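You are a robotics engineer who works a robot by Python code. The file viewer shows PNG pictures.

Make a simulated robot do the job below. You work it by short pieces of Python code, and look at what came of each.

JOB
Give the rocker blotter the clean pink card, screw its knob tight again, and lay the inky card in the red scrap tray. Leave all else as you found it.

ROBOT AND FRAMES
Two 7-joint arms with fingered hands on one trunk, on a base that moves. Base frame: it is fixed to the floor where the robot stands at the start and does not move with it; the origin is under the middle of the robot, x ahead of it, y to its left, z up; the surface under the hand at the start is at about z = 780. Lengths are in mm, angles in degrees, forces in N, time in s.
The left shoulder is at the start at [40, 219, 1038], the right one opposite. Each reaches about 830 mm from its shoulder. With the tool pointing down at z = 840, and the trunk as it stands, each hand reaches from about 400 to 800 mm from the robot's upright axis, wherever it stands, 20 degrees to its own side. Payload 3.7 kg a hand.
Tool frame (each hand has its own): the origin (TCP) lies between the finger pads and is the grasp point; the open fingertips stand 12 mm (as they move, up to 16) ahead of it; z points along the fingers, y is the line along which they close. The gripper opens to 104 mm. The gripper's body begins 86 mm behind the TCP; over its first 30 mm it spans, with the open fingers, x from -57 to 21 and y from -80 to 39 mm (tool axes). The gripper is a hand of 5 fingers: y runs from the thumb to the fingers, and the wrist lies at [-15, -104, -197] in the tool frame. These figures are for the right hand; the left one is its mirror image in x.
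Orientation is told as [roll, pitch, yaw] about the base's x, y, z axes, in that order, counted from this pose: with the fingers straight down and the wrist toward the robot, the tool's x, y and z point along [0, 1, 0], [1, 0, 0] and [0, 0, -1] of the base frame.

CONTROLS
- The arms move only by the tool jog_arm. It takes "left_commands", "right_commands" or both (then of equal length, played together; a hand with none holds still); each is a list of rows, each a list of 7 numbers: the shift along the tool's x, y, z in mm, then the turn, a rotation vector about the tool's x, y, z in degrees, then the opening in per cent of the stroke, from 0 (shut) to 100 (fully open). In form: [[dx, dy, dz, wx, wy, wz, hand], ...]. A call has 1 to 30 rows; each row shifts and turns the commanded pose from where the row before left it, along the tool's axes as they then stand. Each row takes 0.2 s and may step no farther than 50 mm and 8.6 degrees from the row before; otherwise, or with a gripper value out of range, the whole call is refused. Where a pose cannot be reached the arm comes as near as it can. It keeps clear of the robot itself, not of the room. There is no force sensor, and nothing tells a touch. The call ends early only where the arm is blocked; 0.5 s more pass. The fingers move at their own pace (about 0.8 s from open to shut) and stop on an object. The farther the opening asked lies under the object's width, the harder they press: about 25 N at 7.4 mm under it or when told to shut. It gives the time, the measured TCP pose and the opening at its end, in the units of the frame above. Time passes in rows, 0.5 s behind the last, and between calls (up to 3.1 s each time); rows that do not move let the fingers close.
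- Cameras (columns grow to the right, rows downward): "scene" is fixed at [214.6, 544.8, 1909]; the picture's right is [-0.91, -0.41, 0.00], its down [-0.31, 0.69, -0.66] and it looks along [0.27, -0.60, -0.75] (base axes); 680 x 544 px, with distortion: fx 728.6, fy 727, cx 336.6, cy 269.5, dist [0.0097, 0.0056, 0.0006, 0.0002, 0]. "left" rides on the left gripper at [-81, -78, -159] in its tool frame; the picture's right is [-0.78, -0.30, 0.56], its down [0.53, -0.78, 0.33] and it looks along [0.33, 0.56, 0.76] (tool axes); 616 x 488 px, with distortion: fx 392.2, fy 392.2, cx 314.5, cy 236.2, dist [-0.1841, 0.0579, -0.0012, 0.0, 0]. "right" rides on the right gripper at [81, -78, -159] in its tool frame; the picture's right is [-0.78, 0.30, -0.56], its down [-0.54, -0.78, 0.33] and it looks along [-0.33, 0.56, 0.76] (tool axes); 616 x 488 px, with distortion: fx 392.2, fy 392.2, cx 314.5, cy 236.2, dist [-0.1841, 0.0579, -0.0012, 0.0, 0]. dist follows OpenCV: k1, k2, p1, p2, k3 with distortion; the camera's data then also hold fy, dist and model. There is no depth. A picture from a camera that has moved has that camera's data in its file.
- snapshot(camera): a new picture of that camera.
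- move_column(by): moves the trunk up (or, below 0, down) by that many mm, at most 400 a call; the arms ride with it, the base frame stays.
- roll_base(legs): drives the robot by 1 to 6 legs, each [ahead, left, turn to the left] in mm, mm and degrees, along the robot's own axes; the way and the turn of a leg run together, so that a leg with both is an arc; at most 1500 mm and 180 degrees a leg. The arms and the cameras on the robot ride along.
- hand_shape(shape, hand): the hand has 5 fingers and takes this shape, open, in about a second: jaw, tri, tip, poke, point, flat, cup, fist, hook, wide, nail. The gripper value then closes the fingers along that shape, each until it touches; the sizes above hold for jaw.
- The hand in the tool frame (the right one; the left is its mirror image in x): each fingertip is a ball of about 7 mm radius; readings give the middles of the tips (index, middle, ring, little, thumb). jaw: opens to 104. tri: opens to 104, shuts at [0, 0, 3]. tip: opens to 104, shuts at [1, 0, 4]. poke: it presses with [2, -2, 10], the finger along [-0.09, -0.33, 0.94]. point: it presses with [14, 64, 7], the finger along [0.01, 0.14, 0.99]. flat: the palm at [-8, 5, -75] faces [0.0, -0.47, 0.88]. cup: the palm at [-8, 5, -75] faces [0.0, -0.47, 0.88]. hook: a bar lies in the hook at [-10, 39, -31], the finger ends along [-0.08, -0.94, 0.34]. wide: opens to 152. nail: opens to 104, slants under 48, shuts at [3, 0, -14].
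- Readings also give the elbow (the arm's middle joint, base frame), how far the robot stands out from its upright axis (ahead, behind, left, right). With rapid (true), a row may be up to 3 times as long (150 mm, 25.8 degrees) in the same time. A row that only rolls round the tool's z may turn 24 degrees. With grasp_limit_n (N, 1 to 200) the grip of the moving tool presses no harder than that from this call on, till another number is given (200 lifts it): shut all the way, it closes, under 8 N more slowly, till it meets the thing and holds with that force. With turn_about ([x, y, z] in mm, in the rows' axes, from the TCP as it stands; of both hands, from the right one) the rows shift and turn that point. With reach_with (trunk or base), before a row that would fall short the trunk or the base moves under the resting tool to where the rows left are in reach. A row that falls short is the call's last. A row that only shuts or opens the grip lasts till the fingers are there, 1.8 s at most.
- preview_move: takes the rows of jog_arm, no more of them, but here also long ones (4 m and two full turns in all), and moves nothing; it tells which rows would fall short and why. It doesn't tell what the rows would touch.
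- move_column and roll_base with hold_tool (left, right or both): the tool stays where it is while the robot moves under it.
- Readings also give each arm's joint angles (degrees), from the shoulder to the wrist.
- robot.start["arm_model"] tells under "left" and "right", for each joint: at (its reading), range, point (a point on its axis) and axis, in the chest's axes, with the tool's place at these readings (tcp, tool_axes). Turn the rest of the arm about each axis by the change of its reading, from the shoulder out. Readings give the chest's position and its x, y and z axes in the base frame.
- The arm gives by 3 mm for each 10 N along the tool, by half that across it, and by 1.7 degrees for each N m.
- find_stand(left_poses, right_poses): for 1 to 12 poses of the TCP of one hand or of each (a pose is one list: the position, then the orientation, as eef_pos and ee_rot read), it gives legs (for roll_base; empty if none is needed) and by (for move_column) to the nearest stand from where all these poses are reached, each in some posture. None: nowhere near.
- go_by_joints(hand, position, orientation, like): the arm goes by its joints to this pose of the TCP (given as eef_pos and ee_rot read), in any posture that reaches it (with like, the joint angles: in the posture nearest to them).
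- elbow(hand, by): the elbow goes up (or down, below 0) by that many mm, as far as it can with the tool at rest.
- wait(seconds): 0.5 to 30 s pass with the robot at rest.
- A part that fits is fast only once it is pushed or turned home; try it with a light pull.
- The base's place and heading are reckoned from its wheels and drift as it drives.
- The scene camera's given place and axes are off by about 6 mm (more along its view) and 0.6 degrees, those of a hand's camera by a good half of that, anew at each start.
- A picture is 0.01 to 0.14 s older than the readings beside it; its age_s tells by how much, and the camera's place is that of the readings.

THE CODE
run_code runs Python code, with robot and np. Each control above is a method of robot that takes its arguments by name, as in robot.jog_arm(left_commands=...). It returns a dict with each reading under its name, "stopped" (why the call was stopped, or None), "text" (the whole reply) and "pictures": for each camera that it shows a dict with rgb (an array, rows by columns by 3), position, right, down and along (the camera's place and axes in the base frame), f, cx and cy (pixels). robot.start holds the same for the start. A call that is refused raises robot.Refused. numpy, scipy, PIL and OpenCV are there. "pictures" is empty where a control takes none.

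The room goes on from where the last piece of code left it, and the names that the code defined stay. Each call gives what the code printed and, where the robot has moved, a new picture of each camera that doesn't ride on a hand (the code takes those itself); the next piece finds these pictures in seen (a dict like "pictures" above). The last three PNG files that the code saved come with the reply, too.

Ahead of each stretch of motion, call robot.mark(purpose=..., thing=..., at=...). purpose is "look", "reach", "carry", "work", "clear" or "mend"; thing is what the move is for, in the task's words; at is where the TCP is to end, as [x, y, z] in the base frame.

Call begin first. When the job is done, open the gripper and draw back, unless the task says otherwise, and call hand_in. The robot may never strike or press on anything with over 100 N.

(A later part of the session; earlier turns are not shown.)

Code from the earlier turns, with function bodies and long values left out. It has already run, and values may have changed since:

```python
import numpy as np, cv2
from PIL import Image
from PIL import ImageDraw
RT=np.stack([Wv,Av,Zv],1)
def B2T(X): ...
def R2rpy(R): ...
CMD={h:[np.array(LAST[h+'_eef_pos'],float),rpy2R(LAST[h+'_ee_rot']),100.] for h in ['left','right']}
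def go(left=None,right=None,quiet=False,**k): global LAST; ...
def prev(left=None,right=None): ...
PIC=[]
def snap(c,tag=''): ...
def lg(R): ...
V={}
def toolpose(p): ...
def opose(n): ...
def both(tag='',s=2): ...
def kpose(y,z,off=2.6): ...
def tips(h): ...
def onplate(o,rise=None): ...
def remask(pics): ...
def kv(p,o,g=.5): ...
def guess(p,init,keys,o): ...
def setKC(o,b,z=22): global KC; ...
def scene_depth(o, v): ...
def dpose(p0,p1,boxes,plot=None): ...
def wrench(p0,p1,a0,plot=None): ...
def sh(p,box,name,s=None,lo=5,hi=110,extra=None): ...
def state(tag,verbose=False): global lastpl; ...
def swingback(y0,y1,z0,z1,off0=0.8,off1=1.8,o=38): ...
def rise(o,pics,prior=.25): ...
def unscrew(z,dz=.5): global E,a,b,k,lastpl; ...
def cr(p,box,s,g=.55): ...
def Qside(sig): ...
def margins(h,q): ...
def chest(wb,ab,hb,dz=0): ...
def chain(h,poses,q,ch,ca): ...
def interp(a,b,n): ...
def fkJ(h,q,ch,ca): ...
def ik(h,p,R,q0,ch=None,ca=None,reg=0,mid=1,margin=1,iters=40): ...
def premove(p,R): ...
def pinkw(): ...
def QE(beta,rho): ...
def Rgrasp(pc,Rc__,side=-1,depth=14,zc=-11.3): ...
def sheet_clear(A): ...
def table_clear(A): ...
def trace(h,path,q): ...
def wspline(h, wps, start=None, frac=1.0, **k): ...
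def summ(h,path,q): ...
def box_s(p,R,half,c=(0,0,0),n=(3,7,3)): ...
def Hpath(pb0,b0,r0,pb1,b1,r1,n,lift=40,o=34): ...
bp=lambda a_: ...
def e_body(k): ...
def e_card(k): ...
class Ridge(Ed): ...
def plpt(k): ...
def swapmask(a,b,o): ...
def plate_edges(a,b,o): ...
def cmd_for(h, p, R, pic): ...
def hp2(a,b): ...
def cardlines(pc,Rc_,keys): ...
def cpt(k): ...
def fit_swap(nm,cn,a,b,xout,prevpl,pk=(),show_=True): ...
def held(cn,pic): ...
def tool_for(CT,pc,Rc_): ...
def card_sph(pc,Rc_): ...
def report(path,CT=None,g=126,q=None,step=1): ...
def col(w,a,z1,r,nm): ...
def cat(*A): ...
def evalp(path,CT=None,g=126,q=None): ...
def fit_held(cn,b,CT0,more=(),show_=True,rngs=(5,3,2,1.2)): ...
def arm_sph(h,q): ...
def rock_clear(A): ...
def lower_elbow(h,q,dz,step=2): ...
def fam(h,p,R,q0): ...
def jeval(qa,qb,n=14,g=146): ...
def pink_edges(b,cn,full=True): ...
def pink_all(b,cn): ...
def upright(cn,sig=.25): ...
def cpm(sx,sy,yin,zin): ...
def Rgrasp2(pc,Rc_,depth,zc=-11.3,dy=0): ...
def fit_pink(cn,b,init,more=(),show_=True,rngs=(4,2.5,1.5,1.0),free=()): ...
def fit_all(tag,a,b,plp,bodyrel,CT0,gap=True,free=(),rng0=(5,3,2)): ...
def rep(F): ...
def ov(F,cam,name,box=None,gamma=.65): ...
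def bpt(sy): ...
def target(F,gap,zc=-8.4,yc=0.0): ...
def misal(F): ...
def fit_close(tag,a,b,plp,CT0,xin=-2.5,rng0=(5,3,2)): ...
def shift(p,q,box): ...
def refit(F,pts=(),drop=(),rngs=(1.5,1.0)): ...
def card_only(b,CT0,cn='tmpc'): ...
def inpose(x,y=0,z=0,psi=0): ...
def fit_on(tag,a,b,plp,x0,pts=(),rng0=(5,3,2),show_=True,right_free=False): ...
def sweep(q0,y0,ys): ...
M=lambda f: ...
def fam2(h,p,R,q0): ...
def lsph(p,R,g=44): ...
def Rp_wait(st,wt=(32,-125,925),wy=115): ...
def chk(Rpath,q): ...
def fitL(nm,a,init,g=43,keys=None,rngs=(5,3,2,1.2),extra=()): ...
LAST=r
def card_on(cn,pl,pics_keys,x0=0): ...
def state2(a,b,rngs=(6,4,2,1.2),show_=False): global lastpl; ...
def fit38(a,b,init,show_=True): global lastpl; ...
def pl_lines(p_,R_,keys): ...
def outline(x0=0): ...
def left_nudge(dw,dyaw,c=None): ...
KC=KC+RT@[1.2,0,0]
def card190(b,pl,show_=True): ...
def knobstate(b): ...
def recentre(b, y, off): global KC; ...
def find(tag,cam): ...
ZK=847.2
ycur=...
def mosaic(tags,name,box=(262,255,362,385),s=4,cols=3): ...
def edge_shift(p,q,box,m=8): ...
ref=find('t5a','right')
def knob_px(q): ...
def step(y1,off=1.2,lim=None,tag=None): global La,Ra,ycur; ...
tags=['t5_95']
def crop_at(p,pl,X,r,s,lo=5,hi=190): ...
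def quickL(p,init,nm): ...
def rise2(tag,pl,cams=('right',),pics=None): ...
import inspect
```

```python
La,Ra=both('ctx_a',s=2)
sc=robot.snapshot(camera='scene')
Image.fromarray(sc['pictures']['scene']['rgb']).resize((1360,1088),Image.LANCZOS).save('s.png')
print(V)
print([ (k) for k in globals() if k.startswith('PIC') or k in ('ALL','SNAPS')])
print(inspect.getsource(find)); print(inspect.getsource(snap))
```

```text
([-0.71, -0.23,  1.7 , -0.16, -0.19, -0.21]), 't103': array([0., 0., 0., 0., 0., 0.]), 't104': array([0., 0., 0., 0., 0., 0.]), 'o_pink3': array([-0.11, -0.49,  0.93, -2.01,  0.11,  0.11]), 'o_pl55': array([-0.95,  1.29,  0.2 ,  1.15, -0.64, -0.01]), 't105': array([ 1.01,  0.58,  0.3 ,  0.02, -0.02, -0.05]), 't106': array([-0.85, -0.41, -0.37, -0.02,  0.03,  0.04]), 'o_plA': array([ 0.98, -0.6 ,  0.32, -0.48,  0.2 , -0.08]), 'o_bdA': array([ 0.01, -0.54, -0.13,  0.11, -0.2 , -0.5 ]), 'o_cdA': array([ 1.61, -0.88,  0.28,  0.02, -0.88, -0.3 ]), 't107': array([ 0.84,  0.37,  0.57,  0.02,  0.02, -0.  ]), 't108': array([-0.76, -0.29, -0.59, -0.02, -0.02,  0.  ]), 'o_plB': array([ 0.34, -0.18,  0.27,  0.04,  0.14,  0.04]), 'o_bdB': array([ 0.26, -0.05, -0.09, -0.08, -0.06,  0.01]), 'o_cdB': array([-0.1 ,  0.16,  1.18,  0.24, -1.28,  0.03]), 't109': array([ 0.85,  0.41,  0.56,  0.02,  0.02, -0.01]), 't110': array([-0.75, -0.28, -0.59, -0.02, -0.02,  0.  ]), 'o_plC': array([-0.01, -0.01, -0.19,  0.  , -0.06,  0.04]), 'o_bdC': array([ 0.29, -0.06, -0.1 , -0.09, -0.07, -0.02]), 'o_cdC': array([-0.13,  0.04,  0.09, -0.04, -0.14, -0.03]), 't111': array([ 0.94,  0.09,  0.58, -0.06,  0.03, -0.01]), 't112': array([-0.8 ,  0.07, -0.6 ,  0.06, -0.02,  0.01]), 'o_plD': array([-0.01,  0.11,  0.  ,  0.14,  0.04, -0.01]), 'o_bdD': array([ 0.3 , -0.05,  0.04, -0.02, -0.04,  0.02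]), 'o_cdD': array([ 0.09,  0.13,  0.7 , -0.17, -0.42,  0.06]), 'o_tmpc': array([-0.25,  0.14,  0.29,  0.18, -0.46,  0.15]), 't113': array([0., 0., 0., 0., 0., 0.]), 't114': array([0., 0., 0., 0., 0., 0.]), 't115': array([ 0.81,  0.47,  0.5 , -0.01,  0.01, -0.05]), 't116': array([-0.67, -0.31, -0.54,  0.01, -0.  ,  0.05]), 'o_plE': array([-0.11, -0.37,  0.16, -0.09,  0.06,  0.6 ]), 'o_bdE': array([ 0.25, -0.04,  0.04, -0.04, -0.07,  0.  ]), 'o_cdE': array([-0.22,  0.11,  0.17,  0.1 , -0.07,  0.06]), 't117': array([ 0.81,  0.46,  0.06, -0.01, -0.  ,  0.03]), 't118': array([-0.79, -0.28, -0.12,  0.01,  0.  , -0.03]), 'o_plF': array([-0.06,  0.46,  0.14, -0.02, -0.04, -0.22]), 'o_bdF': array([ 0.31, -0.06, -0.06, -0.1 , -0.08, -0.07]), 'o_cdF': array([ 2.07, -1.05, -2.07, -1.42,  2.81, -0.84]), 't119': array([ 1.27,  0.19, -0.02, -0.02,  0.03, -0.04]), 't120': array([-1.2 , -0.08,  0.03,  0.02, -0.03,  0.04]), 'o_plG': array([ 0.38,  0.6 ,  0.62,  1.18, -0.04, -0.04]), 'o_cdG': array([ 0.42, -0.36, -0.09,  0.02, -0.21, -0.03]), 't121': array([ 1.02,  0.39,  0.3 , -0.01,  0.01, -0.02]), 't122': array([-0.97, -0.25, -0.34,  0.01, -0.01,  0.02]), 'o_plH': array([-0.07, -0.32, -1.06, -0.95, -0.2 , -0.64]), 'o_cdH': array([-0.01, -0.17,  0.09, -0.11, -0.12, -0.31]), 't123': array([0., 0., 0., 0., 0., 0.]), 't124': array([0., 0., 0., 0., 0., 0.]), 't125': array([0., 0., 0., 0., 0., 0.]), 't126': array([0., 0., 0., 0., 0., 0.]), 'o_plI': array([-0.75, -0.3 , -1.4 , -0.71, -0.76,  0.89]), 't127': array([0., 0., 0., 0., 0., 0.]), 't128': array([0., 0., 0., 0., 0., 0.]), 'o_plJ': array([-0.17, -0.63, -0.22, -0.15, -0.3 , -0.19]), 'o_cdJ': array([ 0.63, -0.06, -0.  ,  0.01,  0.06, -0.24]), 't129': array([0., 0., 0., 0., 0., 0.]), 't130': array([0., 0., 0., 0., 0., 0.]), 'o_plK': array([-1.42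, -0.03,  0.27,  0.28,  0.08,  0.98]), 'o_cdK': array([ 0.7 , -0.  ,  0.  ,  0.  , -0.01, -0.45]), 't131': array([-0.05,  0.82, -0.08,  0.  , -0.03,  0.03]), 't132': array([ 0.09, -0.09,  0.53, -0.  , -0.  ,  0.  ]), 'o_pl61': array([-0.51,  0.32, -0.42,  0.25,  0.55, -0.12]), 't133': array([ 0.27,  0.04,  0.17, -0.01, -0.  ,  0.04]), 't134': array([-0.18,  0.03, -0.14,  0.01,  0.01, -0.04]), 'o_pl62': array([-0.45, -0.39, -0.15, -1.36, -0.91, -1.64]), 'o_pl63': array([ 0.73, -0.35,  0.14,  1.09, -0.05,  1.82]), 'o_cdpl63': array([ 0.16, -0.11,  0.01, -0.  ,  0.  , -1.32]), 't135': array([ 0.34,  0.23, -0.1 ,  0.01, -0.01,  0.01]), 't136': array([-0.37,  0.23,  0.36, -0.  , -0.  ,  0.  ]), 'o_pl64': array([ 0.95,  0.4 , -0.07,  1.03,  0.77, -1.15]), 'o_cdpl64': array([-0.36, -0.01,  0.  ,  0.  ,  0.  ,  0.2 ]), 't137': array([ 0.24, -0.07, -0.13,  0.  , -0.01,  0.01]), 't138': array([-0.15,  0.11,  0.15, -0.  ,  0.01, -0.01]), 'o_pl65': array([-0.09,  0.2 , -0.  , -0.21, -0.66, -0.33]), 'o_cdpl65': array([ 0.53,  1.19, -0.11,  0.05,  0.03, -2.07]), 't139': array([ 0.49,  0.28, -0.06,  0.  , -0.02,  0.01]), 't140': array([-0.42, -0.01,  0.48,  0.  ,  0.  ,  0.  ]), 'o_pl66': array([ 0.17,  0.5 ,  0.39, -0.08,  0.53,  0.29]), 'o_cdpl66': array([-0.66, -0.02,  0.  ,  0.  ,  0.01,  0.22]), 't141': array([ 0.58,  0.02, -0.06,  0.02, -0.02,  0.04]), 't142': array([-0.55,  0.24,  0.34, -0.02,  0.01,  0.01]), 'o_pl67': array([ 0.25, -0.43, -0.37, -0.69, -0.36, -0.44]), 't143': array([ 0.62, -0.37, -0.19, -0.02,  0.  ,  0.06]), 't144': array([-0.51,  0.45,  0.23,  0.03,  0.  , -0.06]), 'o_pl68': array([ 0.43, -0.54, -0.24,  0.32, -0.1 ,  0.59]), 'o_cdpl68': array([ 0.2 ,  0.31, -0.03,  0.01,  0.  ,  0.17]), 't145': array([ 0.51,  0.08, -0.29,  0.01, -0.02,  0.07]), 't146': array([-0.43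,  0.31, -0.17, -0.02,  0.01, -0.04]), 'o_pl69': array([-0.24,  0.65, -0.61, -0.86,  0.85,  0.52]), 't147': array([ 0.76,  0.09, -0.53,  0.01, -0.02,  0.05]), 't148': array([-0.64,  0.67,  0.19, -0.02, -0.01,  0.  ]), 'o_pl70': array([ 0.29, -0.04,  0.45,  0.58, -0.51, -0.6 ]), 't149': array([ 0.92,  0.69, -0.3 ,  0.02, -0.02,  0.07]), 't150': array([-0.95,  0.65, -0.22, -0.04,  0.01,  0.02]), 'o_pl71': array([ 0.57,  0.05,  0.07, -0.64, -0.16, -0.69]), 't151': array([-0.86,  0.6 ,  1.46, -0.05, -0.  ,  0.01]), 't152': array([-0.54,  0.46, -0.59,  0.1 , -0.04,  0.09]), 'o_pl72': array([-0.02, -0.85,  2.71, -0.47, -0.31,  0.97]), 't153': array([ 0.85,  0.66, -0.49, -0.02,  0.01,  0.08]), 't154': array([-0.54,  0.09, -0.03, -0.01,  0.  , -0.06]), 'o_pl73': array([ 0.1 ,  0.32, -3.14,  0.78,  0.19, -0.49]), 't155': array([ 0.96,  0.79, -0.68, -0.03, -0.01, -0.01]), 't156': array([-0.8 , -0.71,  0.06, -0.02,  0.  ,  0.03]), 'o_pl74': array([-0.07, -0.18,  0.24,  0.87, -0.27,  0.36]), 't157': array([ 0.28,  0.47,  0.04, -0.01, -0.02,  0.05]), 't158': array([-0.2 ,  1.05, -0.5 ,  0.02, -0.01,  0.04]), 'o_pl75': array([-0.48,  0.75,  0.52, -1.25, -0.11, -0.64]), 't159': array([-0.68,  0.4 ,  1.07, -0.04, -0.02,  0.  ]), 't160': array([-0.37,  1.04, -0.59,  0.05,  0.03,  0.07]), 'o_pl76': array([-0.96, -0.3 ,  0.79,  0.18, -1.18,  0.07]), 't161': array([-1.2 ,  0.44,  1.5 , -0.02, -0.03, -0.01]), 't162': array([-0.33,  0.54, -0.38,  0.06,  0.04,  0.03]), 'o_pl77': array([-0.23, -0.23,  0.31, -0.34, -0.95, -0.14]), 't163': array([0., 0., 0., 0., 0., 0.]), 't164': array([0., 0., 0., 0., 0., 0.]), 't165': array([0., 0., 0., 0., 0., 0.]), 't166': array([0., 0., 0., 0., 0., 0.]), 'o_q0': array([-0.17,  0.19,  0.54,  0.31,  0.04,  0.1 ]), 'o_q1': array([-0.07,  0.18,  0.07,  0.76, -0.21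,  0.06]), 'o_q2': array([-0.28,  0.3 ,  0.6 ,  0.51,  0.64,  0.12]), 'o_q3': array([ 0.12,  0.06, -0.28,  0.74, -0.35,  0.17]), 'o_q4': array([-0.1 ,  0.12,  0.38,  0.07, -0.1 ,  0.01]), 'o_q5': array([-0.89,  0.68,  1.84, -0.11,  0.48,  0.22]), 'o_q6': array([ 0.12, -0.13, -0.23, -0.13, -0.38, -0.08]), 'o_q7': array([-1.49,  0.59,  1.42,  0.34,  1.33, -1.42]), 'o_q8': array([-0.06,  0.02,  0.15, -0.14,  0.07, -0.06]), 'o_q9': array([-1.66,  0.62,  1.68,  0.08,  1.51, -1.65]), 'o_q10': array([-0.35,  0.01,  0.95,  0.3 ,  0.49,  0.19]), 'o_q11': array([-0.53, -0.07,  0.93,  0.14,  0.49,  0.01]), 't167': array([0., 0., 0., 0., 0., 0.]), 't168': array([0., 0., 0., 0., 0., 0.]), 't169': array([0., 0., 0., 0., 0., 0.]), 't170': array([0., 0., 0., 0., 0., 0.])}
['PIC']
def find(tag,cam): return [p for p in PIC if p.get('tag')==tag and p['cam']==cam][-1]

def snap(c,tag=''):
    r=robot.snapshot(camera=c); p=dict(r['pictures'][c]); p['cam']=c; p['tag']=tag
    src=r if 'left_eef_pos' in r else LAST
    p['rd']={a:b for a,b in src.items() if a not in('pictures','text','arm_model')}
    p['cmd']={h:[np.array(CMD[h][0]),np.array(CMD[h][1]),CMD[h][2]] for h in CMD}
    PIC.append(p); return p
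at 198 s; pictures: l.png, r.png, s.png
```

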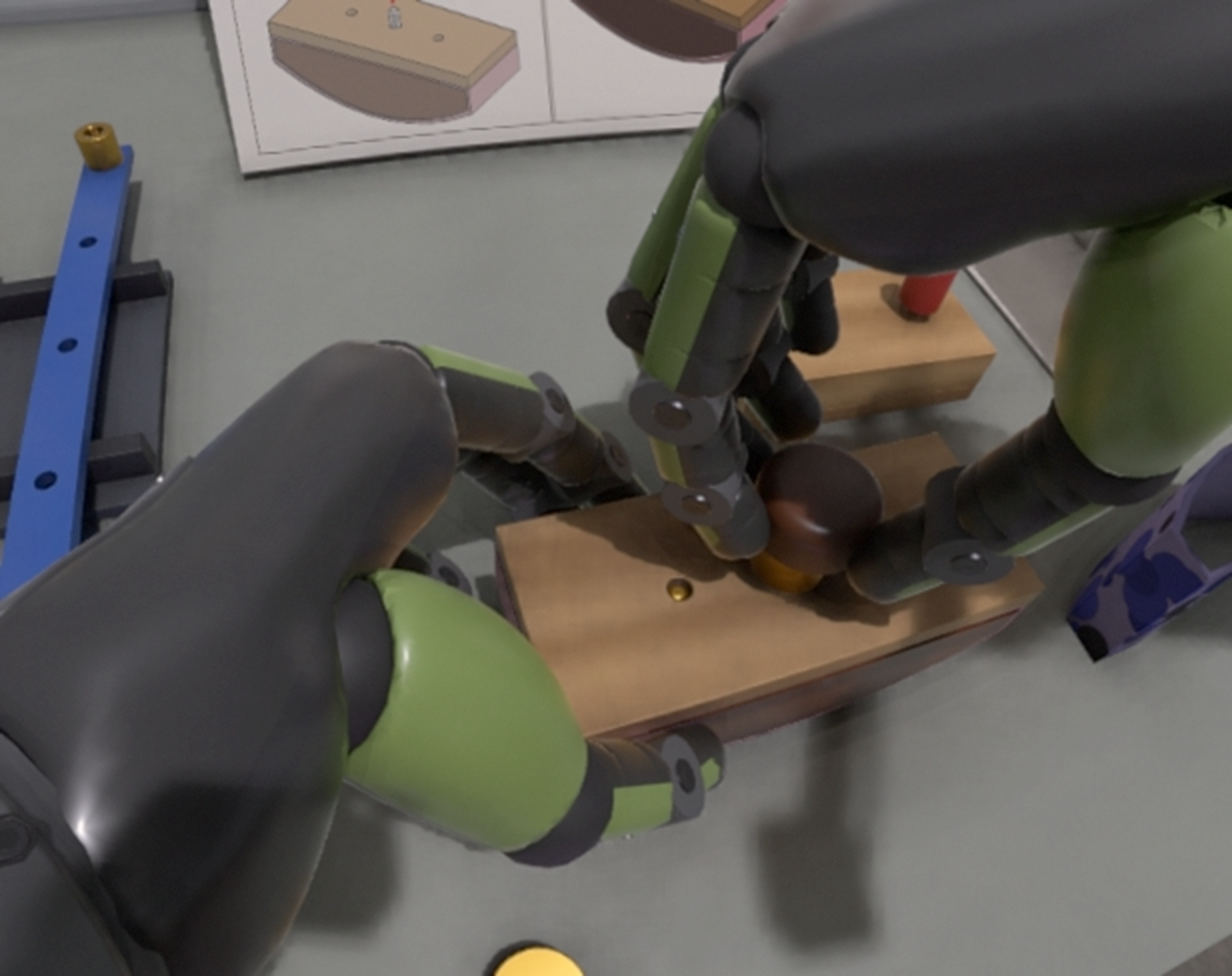

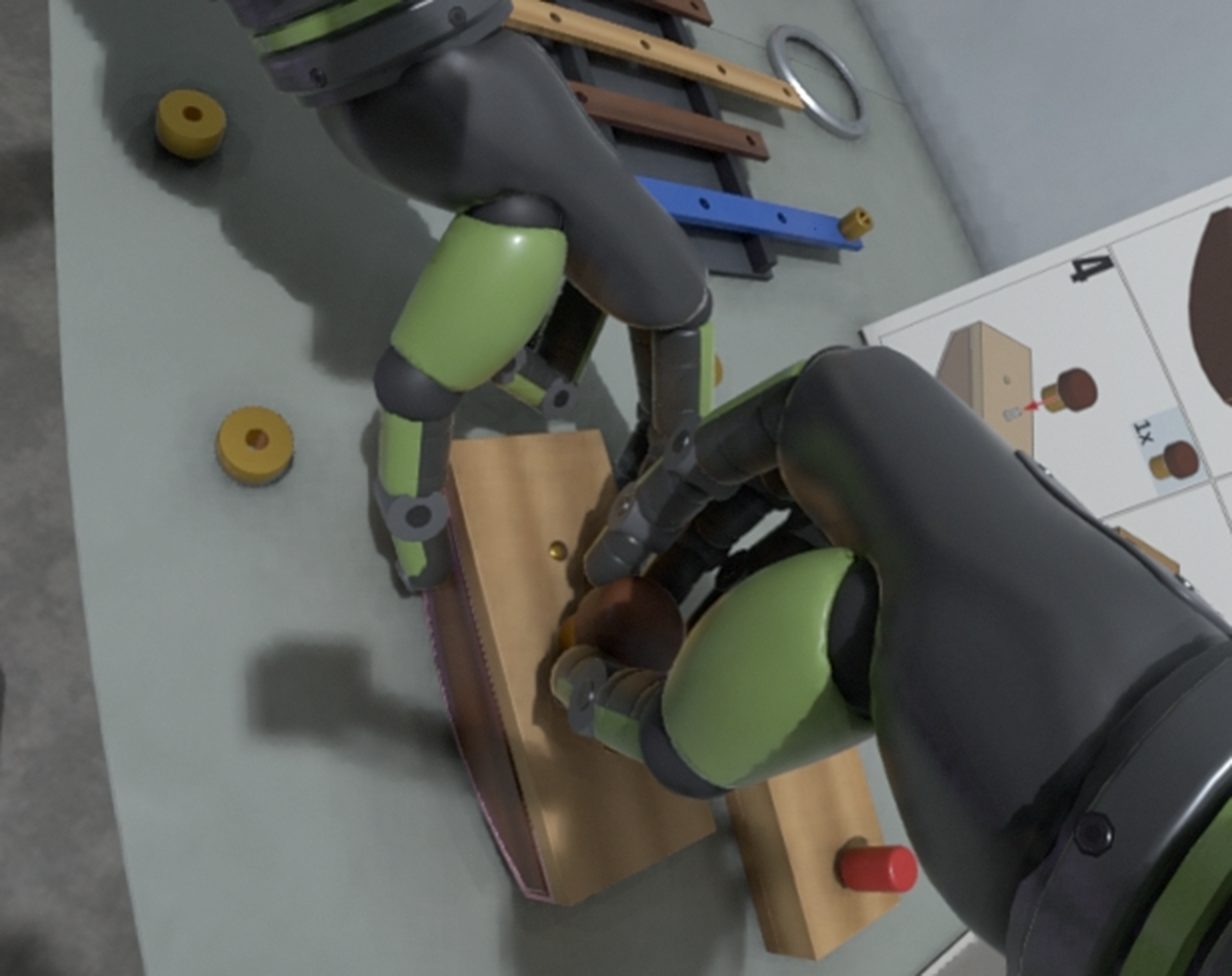

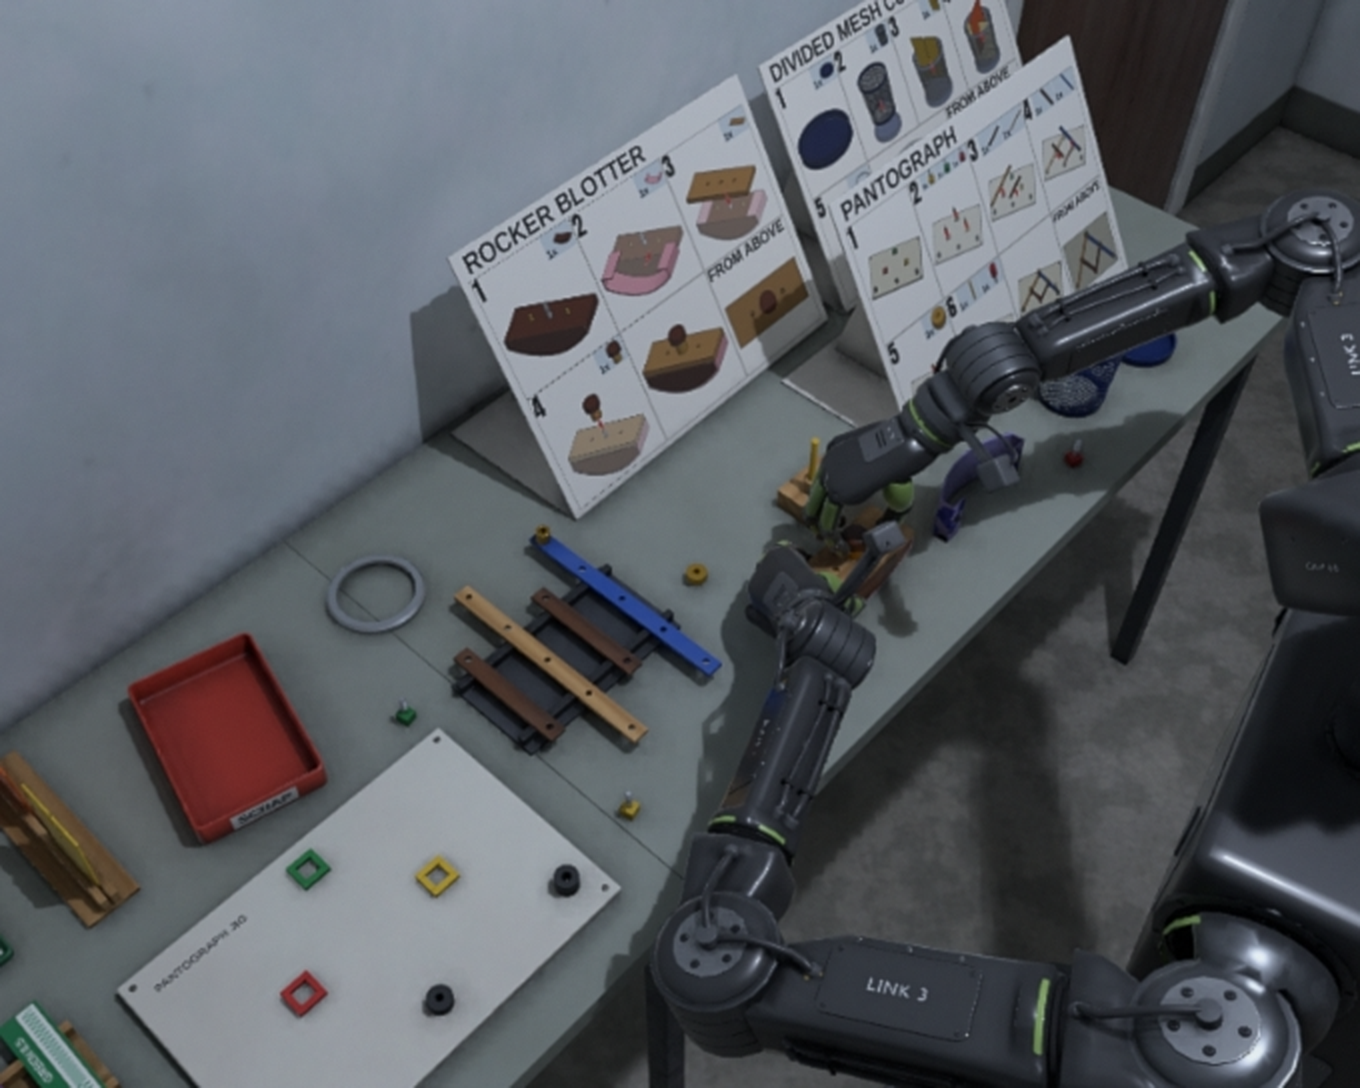

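```python
lastpl='pl73'
p0,R0c,_=CMD['right']
Y0=175
n=int(np.ceil((Y0-ycur)/8.4))
us=np.arange(1,n+1)/n
Rp=[(p0,R0c,38)]+[(*kpose(ycur+(Y0-ycur)*u,ZK+3*np.sin(np.pi*u),1.2+(-0.6-1.2)*u),38) for u in us]
pl_,Rl_,ol_=CMD['left']
pn=left_nudge(-1.0,0)
Lp=[(pl_,Rl_,ol_)]+[pn]*n
prev(left=Lp,right=Rp)
print(len(Rp))
```

```text
every row is in reach
left fingertips at the last pose, as now bent (base frame): [[471.0, -335.0, 810.0], [475.0, -323.0, 798.0], [462.0, -255.0, 839.0], [464.0, -243.0, 834.0], [413.0, -308.0, 806.0]]
right fingertips at the last pose, as now bent (base frame): [[417.0, -350.0, 845.0], [421.0, -332.0, 844.0], [433.0, -321.0, 848.0], [436.0, -305.0, 860.0], [447.0, -359.0, 846.0]]
16
at 198 s; pictures: scene
```

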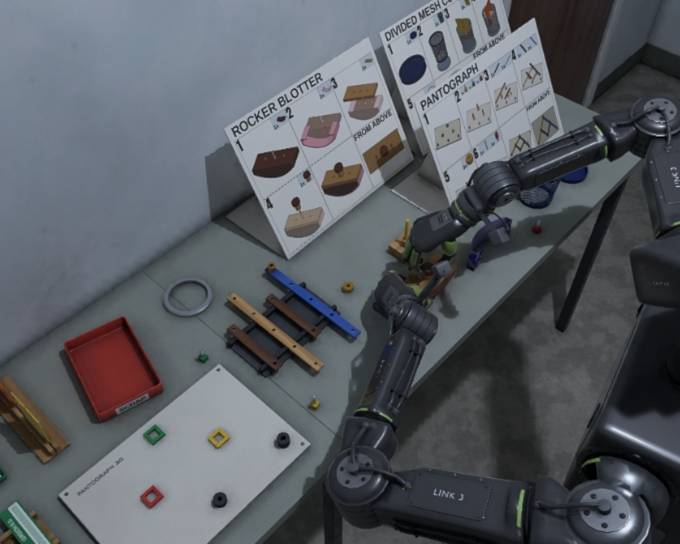

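```python
robot.mark(purpose='reach',thing='knob of the rocker blotter',at=[round(float(v),1) for v in Rp[-1][0]])
go(left=Lp,right=Rp,grasp_limit_n=200); ycur=Y0
La,Ra=both('t7_open')
E,k=state2(La,Ra,show_=True)
print('left tips',tips('left')[[0,1,4]].tolist(),LAST['left_opening'])
```

```text
left T [  4.29  38.1  806.3 ] err [-0.94  1.03 -0.41] rot err [ 0.13  0.1  -0.27] open 43.9 q [71.9, 14.9, -86.0, 96.5, 42.1, -44.7, 95.4]
right T [  4.97   2.18 847.1 ] err [-1.69  0.21 -0.1 ] rot err [ 0.09 -0.11  0.  ] open 39.9 q [97.6, 32.0, -102.9, 68.2, 128.9, -106.6, -125.1]
pl78 plate [  5.91   1.63 822.36] [ 0.1   0.09 -0.39] knob [0.46 0.24 3.44] tips [[5.7, 26.5, 4.5], [-10.8, 26.6, 4.3], [0.9, -28.6, 3.0]] alpha 0.9 open 39.9 n 57 med 0.07
left tips [[-7.7, 30.9, 3.9], [7.6, 31.5, 3.8], [-0.3, -32.0, 3.7]] 43.9
at 203 s; pictures: scene, r.png, a.png, b.png
```

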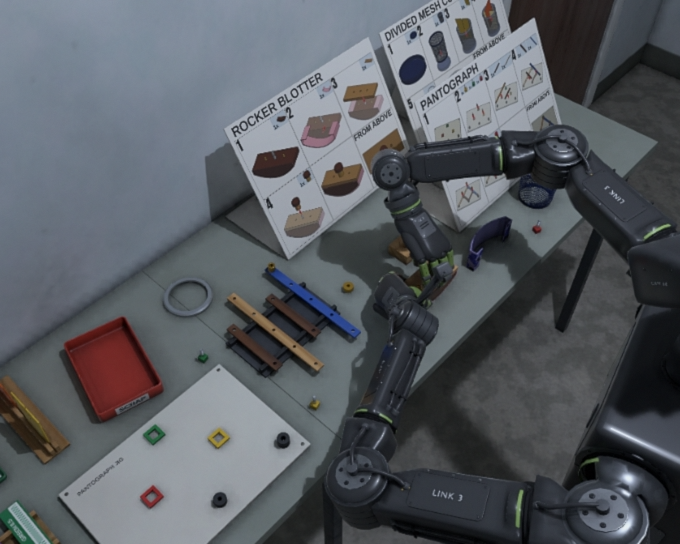

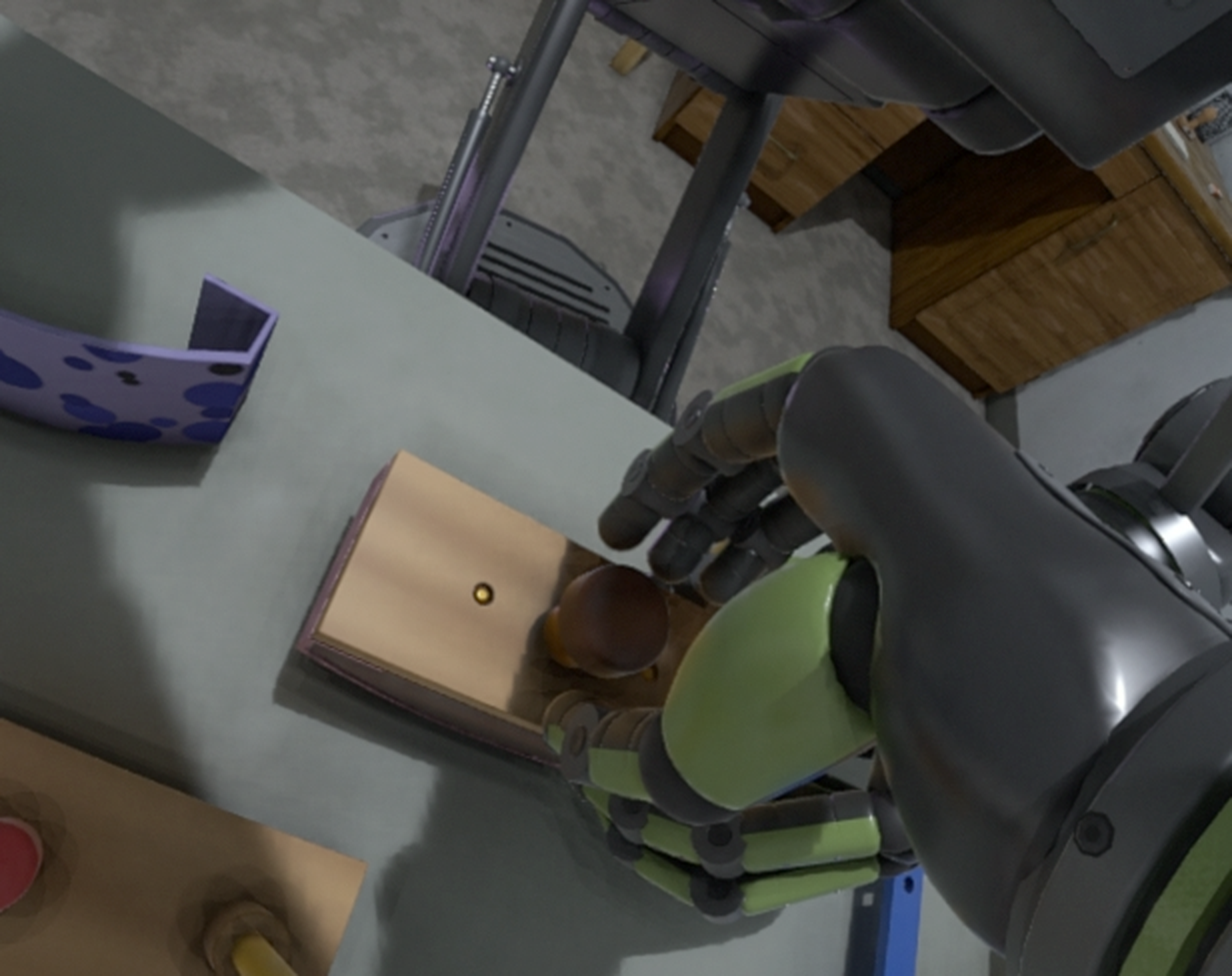

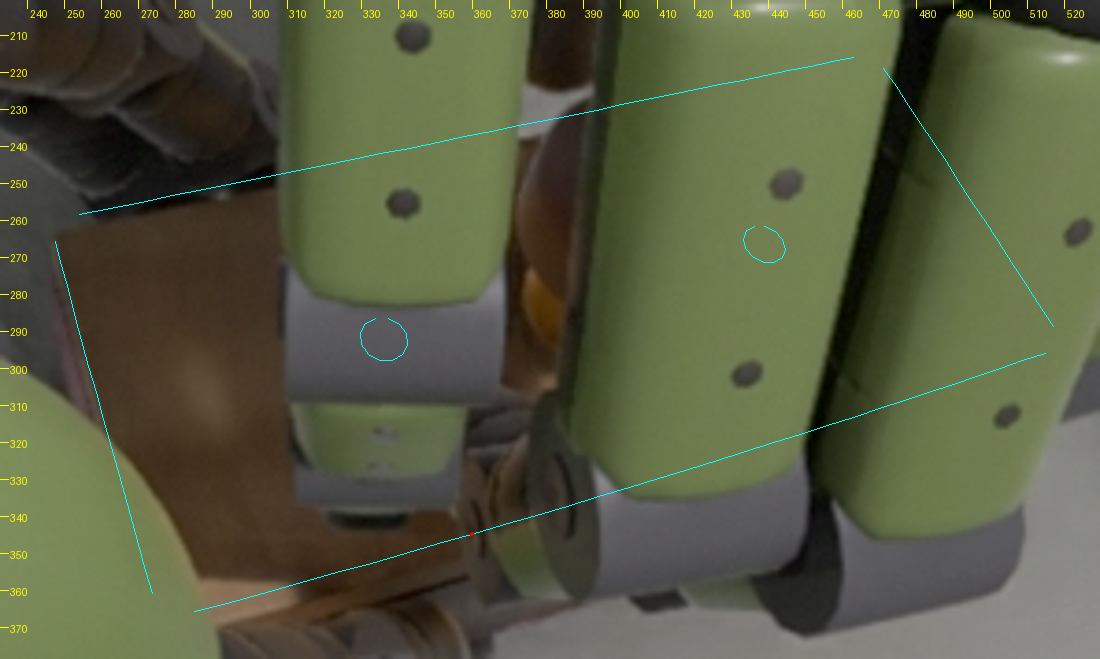

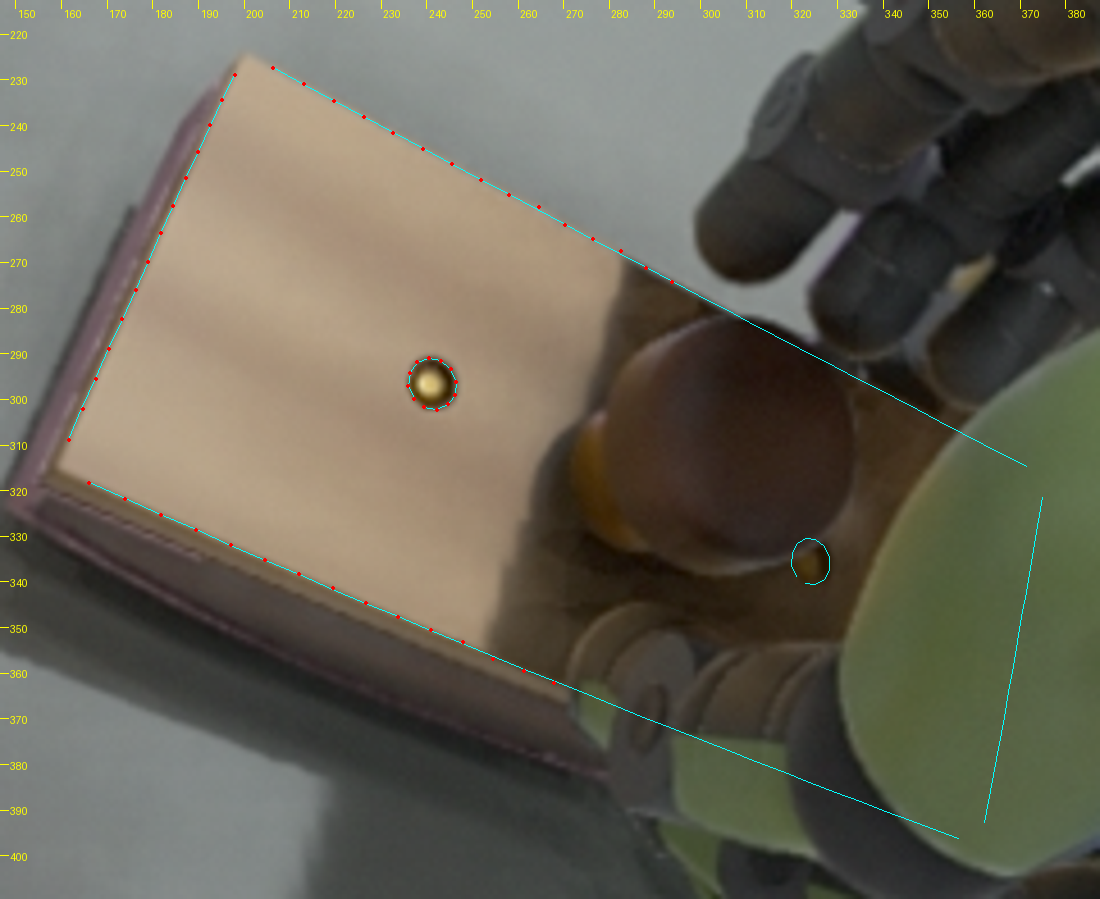

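```python
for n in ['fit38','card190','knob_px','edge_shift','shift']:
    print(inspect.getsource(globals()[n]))
print([(p['tag'],round(R2rpy(p['cmd']['right'][1])[2]+18.4),p['cmd']['right'][2],p['rd']['time_s']) for p in PIC if p['cam']=='right' and 'cmd' in p])
```

```text
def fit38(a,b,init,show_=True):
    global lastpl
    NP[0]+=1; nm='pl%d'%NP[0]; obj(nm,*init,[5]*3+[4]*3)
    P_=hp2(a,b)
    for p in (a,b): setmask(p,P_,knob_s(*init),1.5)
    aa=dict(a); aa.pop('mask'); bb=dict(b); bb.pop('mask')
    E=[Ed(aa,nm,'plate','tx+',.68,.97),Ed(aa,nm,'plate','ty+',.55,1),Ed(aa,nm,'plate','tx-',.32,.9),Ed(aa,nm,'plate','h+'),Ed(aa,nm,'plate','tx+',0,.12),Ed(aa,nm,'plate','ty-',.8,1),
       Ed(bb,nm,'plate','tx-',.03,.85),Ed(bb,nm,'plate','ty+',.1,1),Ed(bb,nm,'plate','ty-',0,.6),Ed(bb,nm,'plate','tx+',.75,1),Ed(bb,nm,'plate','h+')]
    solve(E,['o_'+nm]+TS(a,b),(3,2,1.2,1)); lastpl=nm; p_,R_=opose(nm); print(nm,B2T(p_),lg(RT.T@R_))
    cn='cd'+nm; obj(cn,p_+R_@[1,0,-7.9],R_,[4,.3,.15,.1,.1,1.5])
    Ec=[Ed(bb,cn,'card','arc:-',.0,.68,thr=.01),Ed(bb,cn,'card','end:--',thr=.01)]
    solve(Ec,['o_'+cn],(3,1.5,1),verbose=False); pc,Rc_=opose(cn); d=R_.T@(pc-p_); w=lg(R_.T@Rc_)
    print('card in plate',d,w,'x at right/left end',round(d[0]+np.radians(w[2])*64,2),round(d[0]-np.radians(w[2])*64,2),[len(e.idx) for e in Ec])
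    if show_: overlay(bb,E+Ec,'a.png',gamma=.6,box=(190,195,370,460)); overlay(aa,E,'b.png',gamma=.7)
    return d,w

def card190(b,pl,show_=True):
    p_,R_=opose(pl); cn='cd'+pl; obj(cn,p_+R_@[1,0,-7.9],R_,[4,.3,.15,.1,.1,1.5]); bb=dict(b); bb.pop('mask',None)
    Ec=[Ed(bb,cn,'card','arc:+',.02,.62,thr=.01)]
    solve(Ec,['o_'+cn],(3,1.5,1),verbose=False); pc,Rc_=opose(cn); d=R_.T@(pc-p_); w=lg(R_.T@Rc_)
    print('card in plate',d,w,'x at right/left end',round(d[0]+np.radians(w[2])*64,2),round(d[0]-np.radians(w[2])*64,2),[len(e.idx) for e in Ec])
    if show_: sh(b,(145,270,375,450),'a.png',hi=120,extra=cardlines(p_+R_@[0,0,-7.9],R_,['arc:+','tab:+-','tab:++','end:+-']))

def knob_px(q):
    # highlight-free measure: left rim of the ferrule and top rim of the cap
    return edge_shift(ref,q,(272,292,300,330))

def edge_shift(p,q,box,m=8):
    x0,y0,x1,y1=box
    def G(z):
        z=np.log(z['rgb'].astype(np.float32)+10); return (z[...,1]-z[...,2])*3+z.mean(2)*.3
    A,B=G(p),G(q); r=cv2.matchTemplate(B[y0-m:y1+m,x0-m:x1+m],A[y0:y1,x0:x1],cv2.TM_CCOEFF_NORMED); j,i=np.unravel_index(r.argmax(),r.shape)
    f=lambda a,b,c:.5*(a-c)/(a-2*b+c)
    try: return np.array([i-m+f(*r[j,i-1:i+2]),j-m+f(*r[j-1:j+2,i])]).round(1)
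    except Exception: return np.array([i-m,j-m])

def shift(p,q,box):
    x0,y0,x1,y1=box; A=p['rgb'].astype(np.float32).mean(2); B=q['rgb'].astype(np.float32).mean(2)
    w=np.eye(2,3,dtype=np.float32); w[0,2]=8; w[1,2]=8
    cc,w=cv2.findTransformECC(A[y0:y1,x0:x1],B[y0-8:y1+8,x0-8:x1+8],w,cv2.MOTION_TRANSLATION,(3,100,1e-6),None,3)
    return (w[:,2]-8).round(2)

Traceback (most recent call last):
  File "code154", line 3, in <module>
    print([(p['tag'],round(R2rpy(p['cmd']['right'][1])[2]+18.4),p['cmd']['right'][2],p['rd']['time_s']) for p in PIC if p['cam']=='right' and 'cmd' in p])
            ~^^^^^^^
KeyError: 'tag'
at 203 s; pictures: none, as the robot has not moved
```

```python
print([(p.get('tag'),round(R2rpy(p['cmd']['right'][1])[2]+18.4),int(p['cmd']['right'][2]),p['rd']['time_s']) for p in PIC if p['cam']=='right' and 'cmd' in p and abs(R2rpy(p['cmd']['right'][1])[0])<3 and abs(R2rpy(p['cmd']['right'][1])[1])<3])
card190(Ra,lastpl)
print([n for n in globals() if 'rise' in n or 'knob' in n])
```

```text
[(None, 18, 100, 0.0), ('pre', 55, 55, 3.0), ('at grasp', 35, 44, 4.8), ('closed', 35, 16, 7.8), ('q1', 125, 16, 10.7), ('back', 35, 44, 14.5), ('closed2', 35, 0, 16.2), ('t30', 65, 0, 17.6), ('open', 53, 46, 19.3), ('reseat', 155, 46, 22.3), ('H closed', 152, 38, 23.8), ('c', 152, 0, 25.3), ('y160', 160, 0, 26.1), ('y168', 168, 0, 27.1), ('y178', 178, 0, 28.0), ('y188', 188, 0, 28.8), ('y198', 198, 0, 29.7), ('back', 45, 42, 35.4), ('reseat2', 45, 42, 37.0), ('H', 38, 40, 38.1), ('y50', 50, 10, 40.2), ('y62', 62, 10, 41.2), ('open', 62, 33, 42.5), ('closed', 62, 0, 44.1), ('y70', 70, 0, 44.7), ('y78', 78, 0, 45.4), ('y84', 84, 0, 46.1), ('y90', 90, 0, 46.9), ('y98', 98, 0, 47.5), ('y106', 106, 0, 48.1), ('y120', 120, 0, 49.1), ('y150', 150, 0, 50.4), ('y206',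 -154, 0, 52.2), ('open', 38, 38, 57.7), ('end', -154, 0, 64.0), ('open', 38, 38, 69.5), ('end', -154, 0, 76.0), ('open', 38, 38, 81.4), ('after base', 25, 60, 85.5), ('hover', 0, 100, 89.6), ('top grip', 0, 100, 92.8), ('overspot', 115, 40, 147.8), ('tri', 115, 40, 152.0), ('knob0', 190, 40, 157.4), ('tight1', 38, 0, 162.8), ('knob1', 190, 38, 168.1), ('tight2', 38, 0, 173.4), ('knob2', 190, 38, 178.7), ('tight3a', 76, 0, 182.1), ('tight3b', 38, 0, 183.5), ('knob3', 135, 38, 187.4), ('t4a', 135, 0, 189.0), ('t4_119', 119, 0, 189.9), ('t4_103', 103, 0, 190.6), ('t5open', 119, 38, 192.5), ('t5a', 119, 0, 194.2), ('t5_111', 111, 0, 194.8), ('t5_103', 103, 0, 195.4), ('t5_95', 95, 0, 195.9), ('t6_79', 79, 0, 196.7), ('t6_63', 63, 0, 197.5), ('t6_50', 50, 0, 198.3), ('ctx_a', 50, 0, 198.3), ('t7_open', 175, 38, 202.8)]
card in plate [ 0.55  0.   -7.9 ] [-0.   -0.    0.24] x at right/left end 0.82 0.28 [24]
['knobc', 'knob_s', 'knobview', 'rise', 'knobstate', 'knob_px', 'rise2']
at 203 s; pictures: a.png
```

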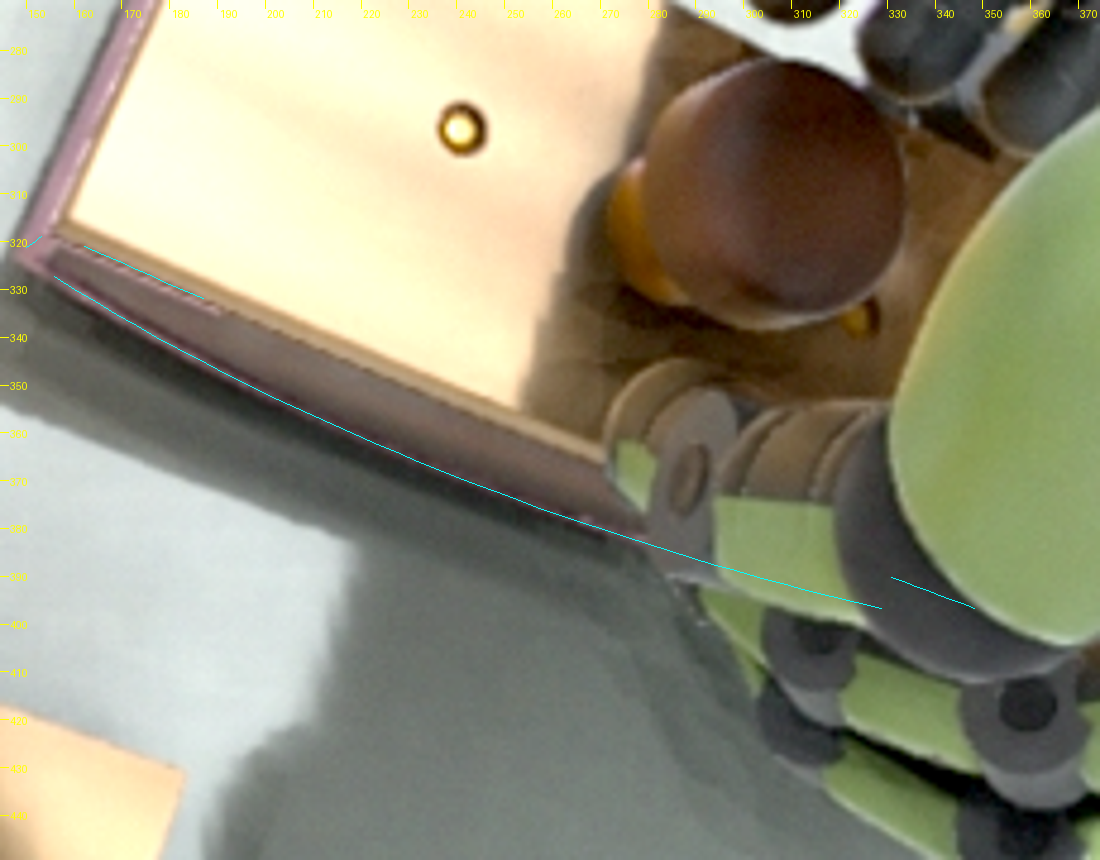

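```python
def findt(tag,cam): return [p for p in PIC if p.get('tag')==tag and p['cam']==cam][-1]
ims=[]
for tg in ['reseat','H closed','knob0','knob1','knob2','t7_open']:
    p=findt(tg,'right'); a_=p['rgb'][265:355,255:350].astype(float); a_=(255*np.clip((a_-5)/90,0,1)**.7).astype(np.uint8)
    im=Image.fromarray(a_).resize((95*5,90*5),Image.BICUBIC); d=ImageDraw.Draw(im); d.text((4,4),tg,fill=(255,0,0)); ims.append(np.array(im))
Image.fromarray(np.vstack([np.hstack(ims[:3]),np.hstack(ims[3:])])).save('a.png')
```

```text
at 203 s; pictures: a.png
```

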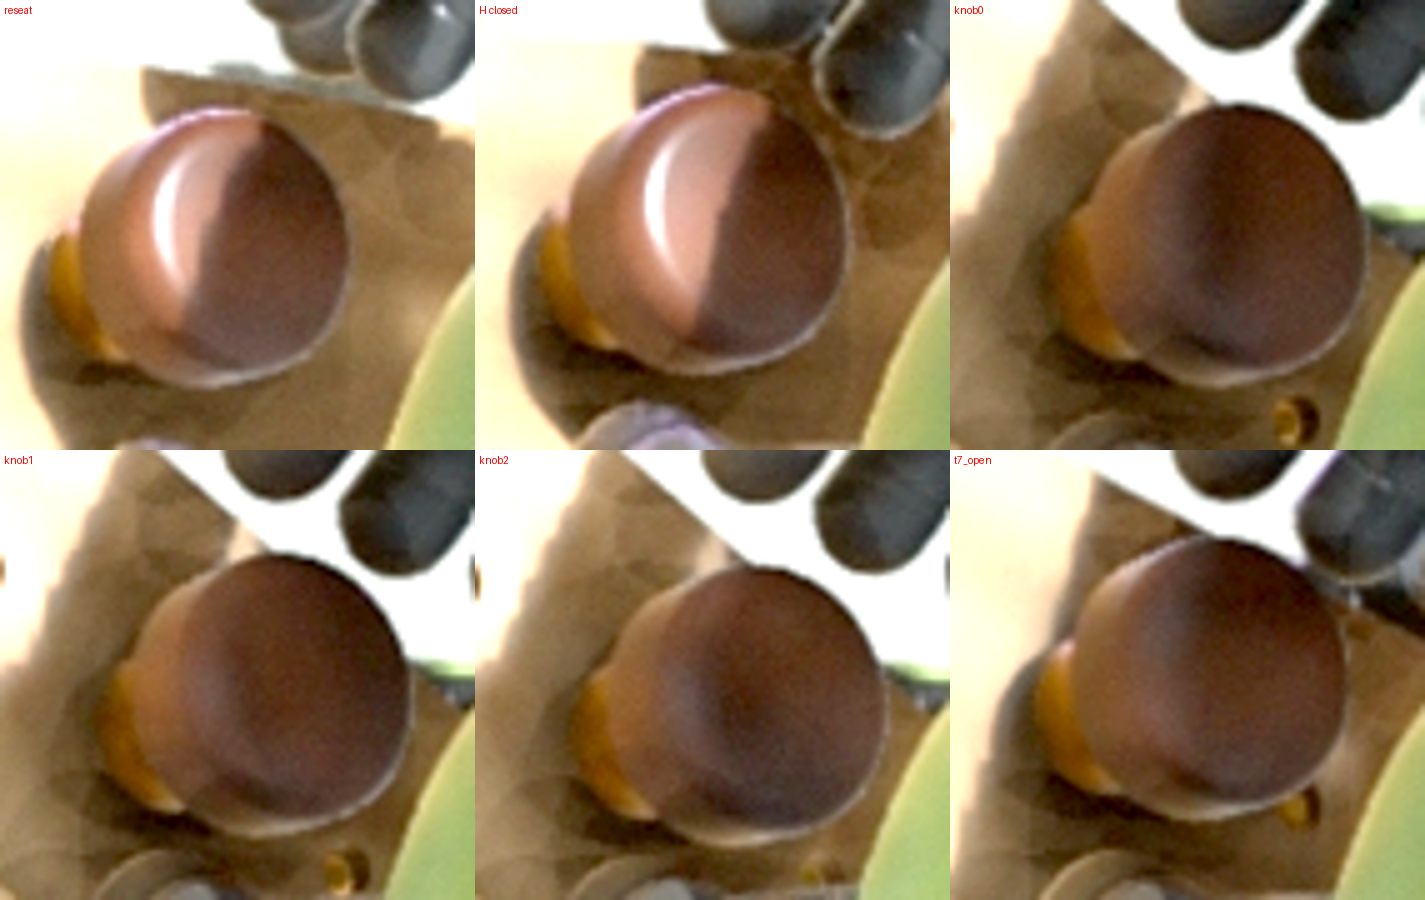

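```python
setKC(lastpl,Ra)
pk,Rk=kpose(Y0,ZK,-0.6); print('shift from cmd',Rk.T@(pk-CMD['right'][0]))
robot.mark(purpose='work',thing='knob of the rocker blotter',at=[round(float(v),1) for v in pk])
go(right=[(pk,Rk,0)],grasp_limit_n=200)
La,Ra=both('t7a'); ref=Ra; refL=La
E,k=state2(La,Ra,show_=False)
print('left tips',tips('left')[[0,1,4]].tolist(),LAST['left_opening'])
sh(Ra,(230,230,400,400),'a.png')
```

```text
KC [6.37 1.54 0.  ]
shift from cmd [-0.15  0.24  0.  ]
right T [  3.26   2.56 848.6 ] err [-3.16  0.42  1.4 ] rot err [ 0.1  -0.01 -0.  ] open 22.1 q [97.6, 32.1, -102.8, 68.2, 129.0, -106.7, -125.1]
pl79 plate [  4.45   1.74 821.52] [-0.31  0.25  0.53] knob [ 0.35 -0.34  4.38] tips [[5.9, 18.0, 3.4], [-10.2, 15.1, 2.9], [0.1, -18.8, 2.1]] alpha -0.8 open 22.1 n 66 med 0.07
left tips [[-7.8, 30.8, 3.4], [9.3, 31.2, 2.8], [-0.7, -31.6, 3.3]] 43.7
at 204 s; pictures: scene, l.png, r.png, a.png
```

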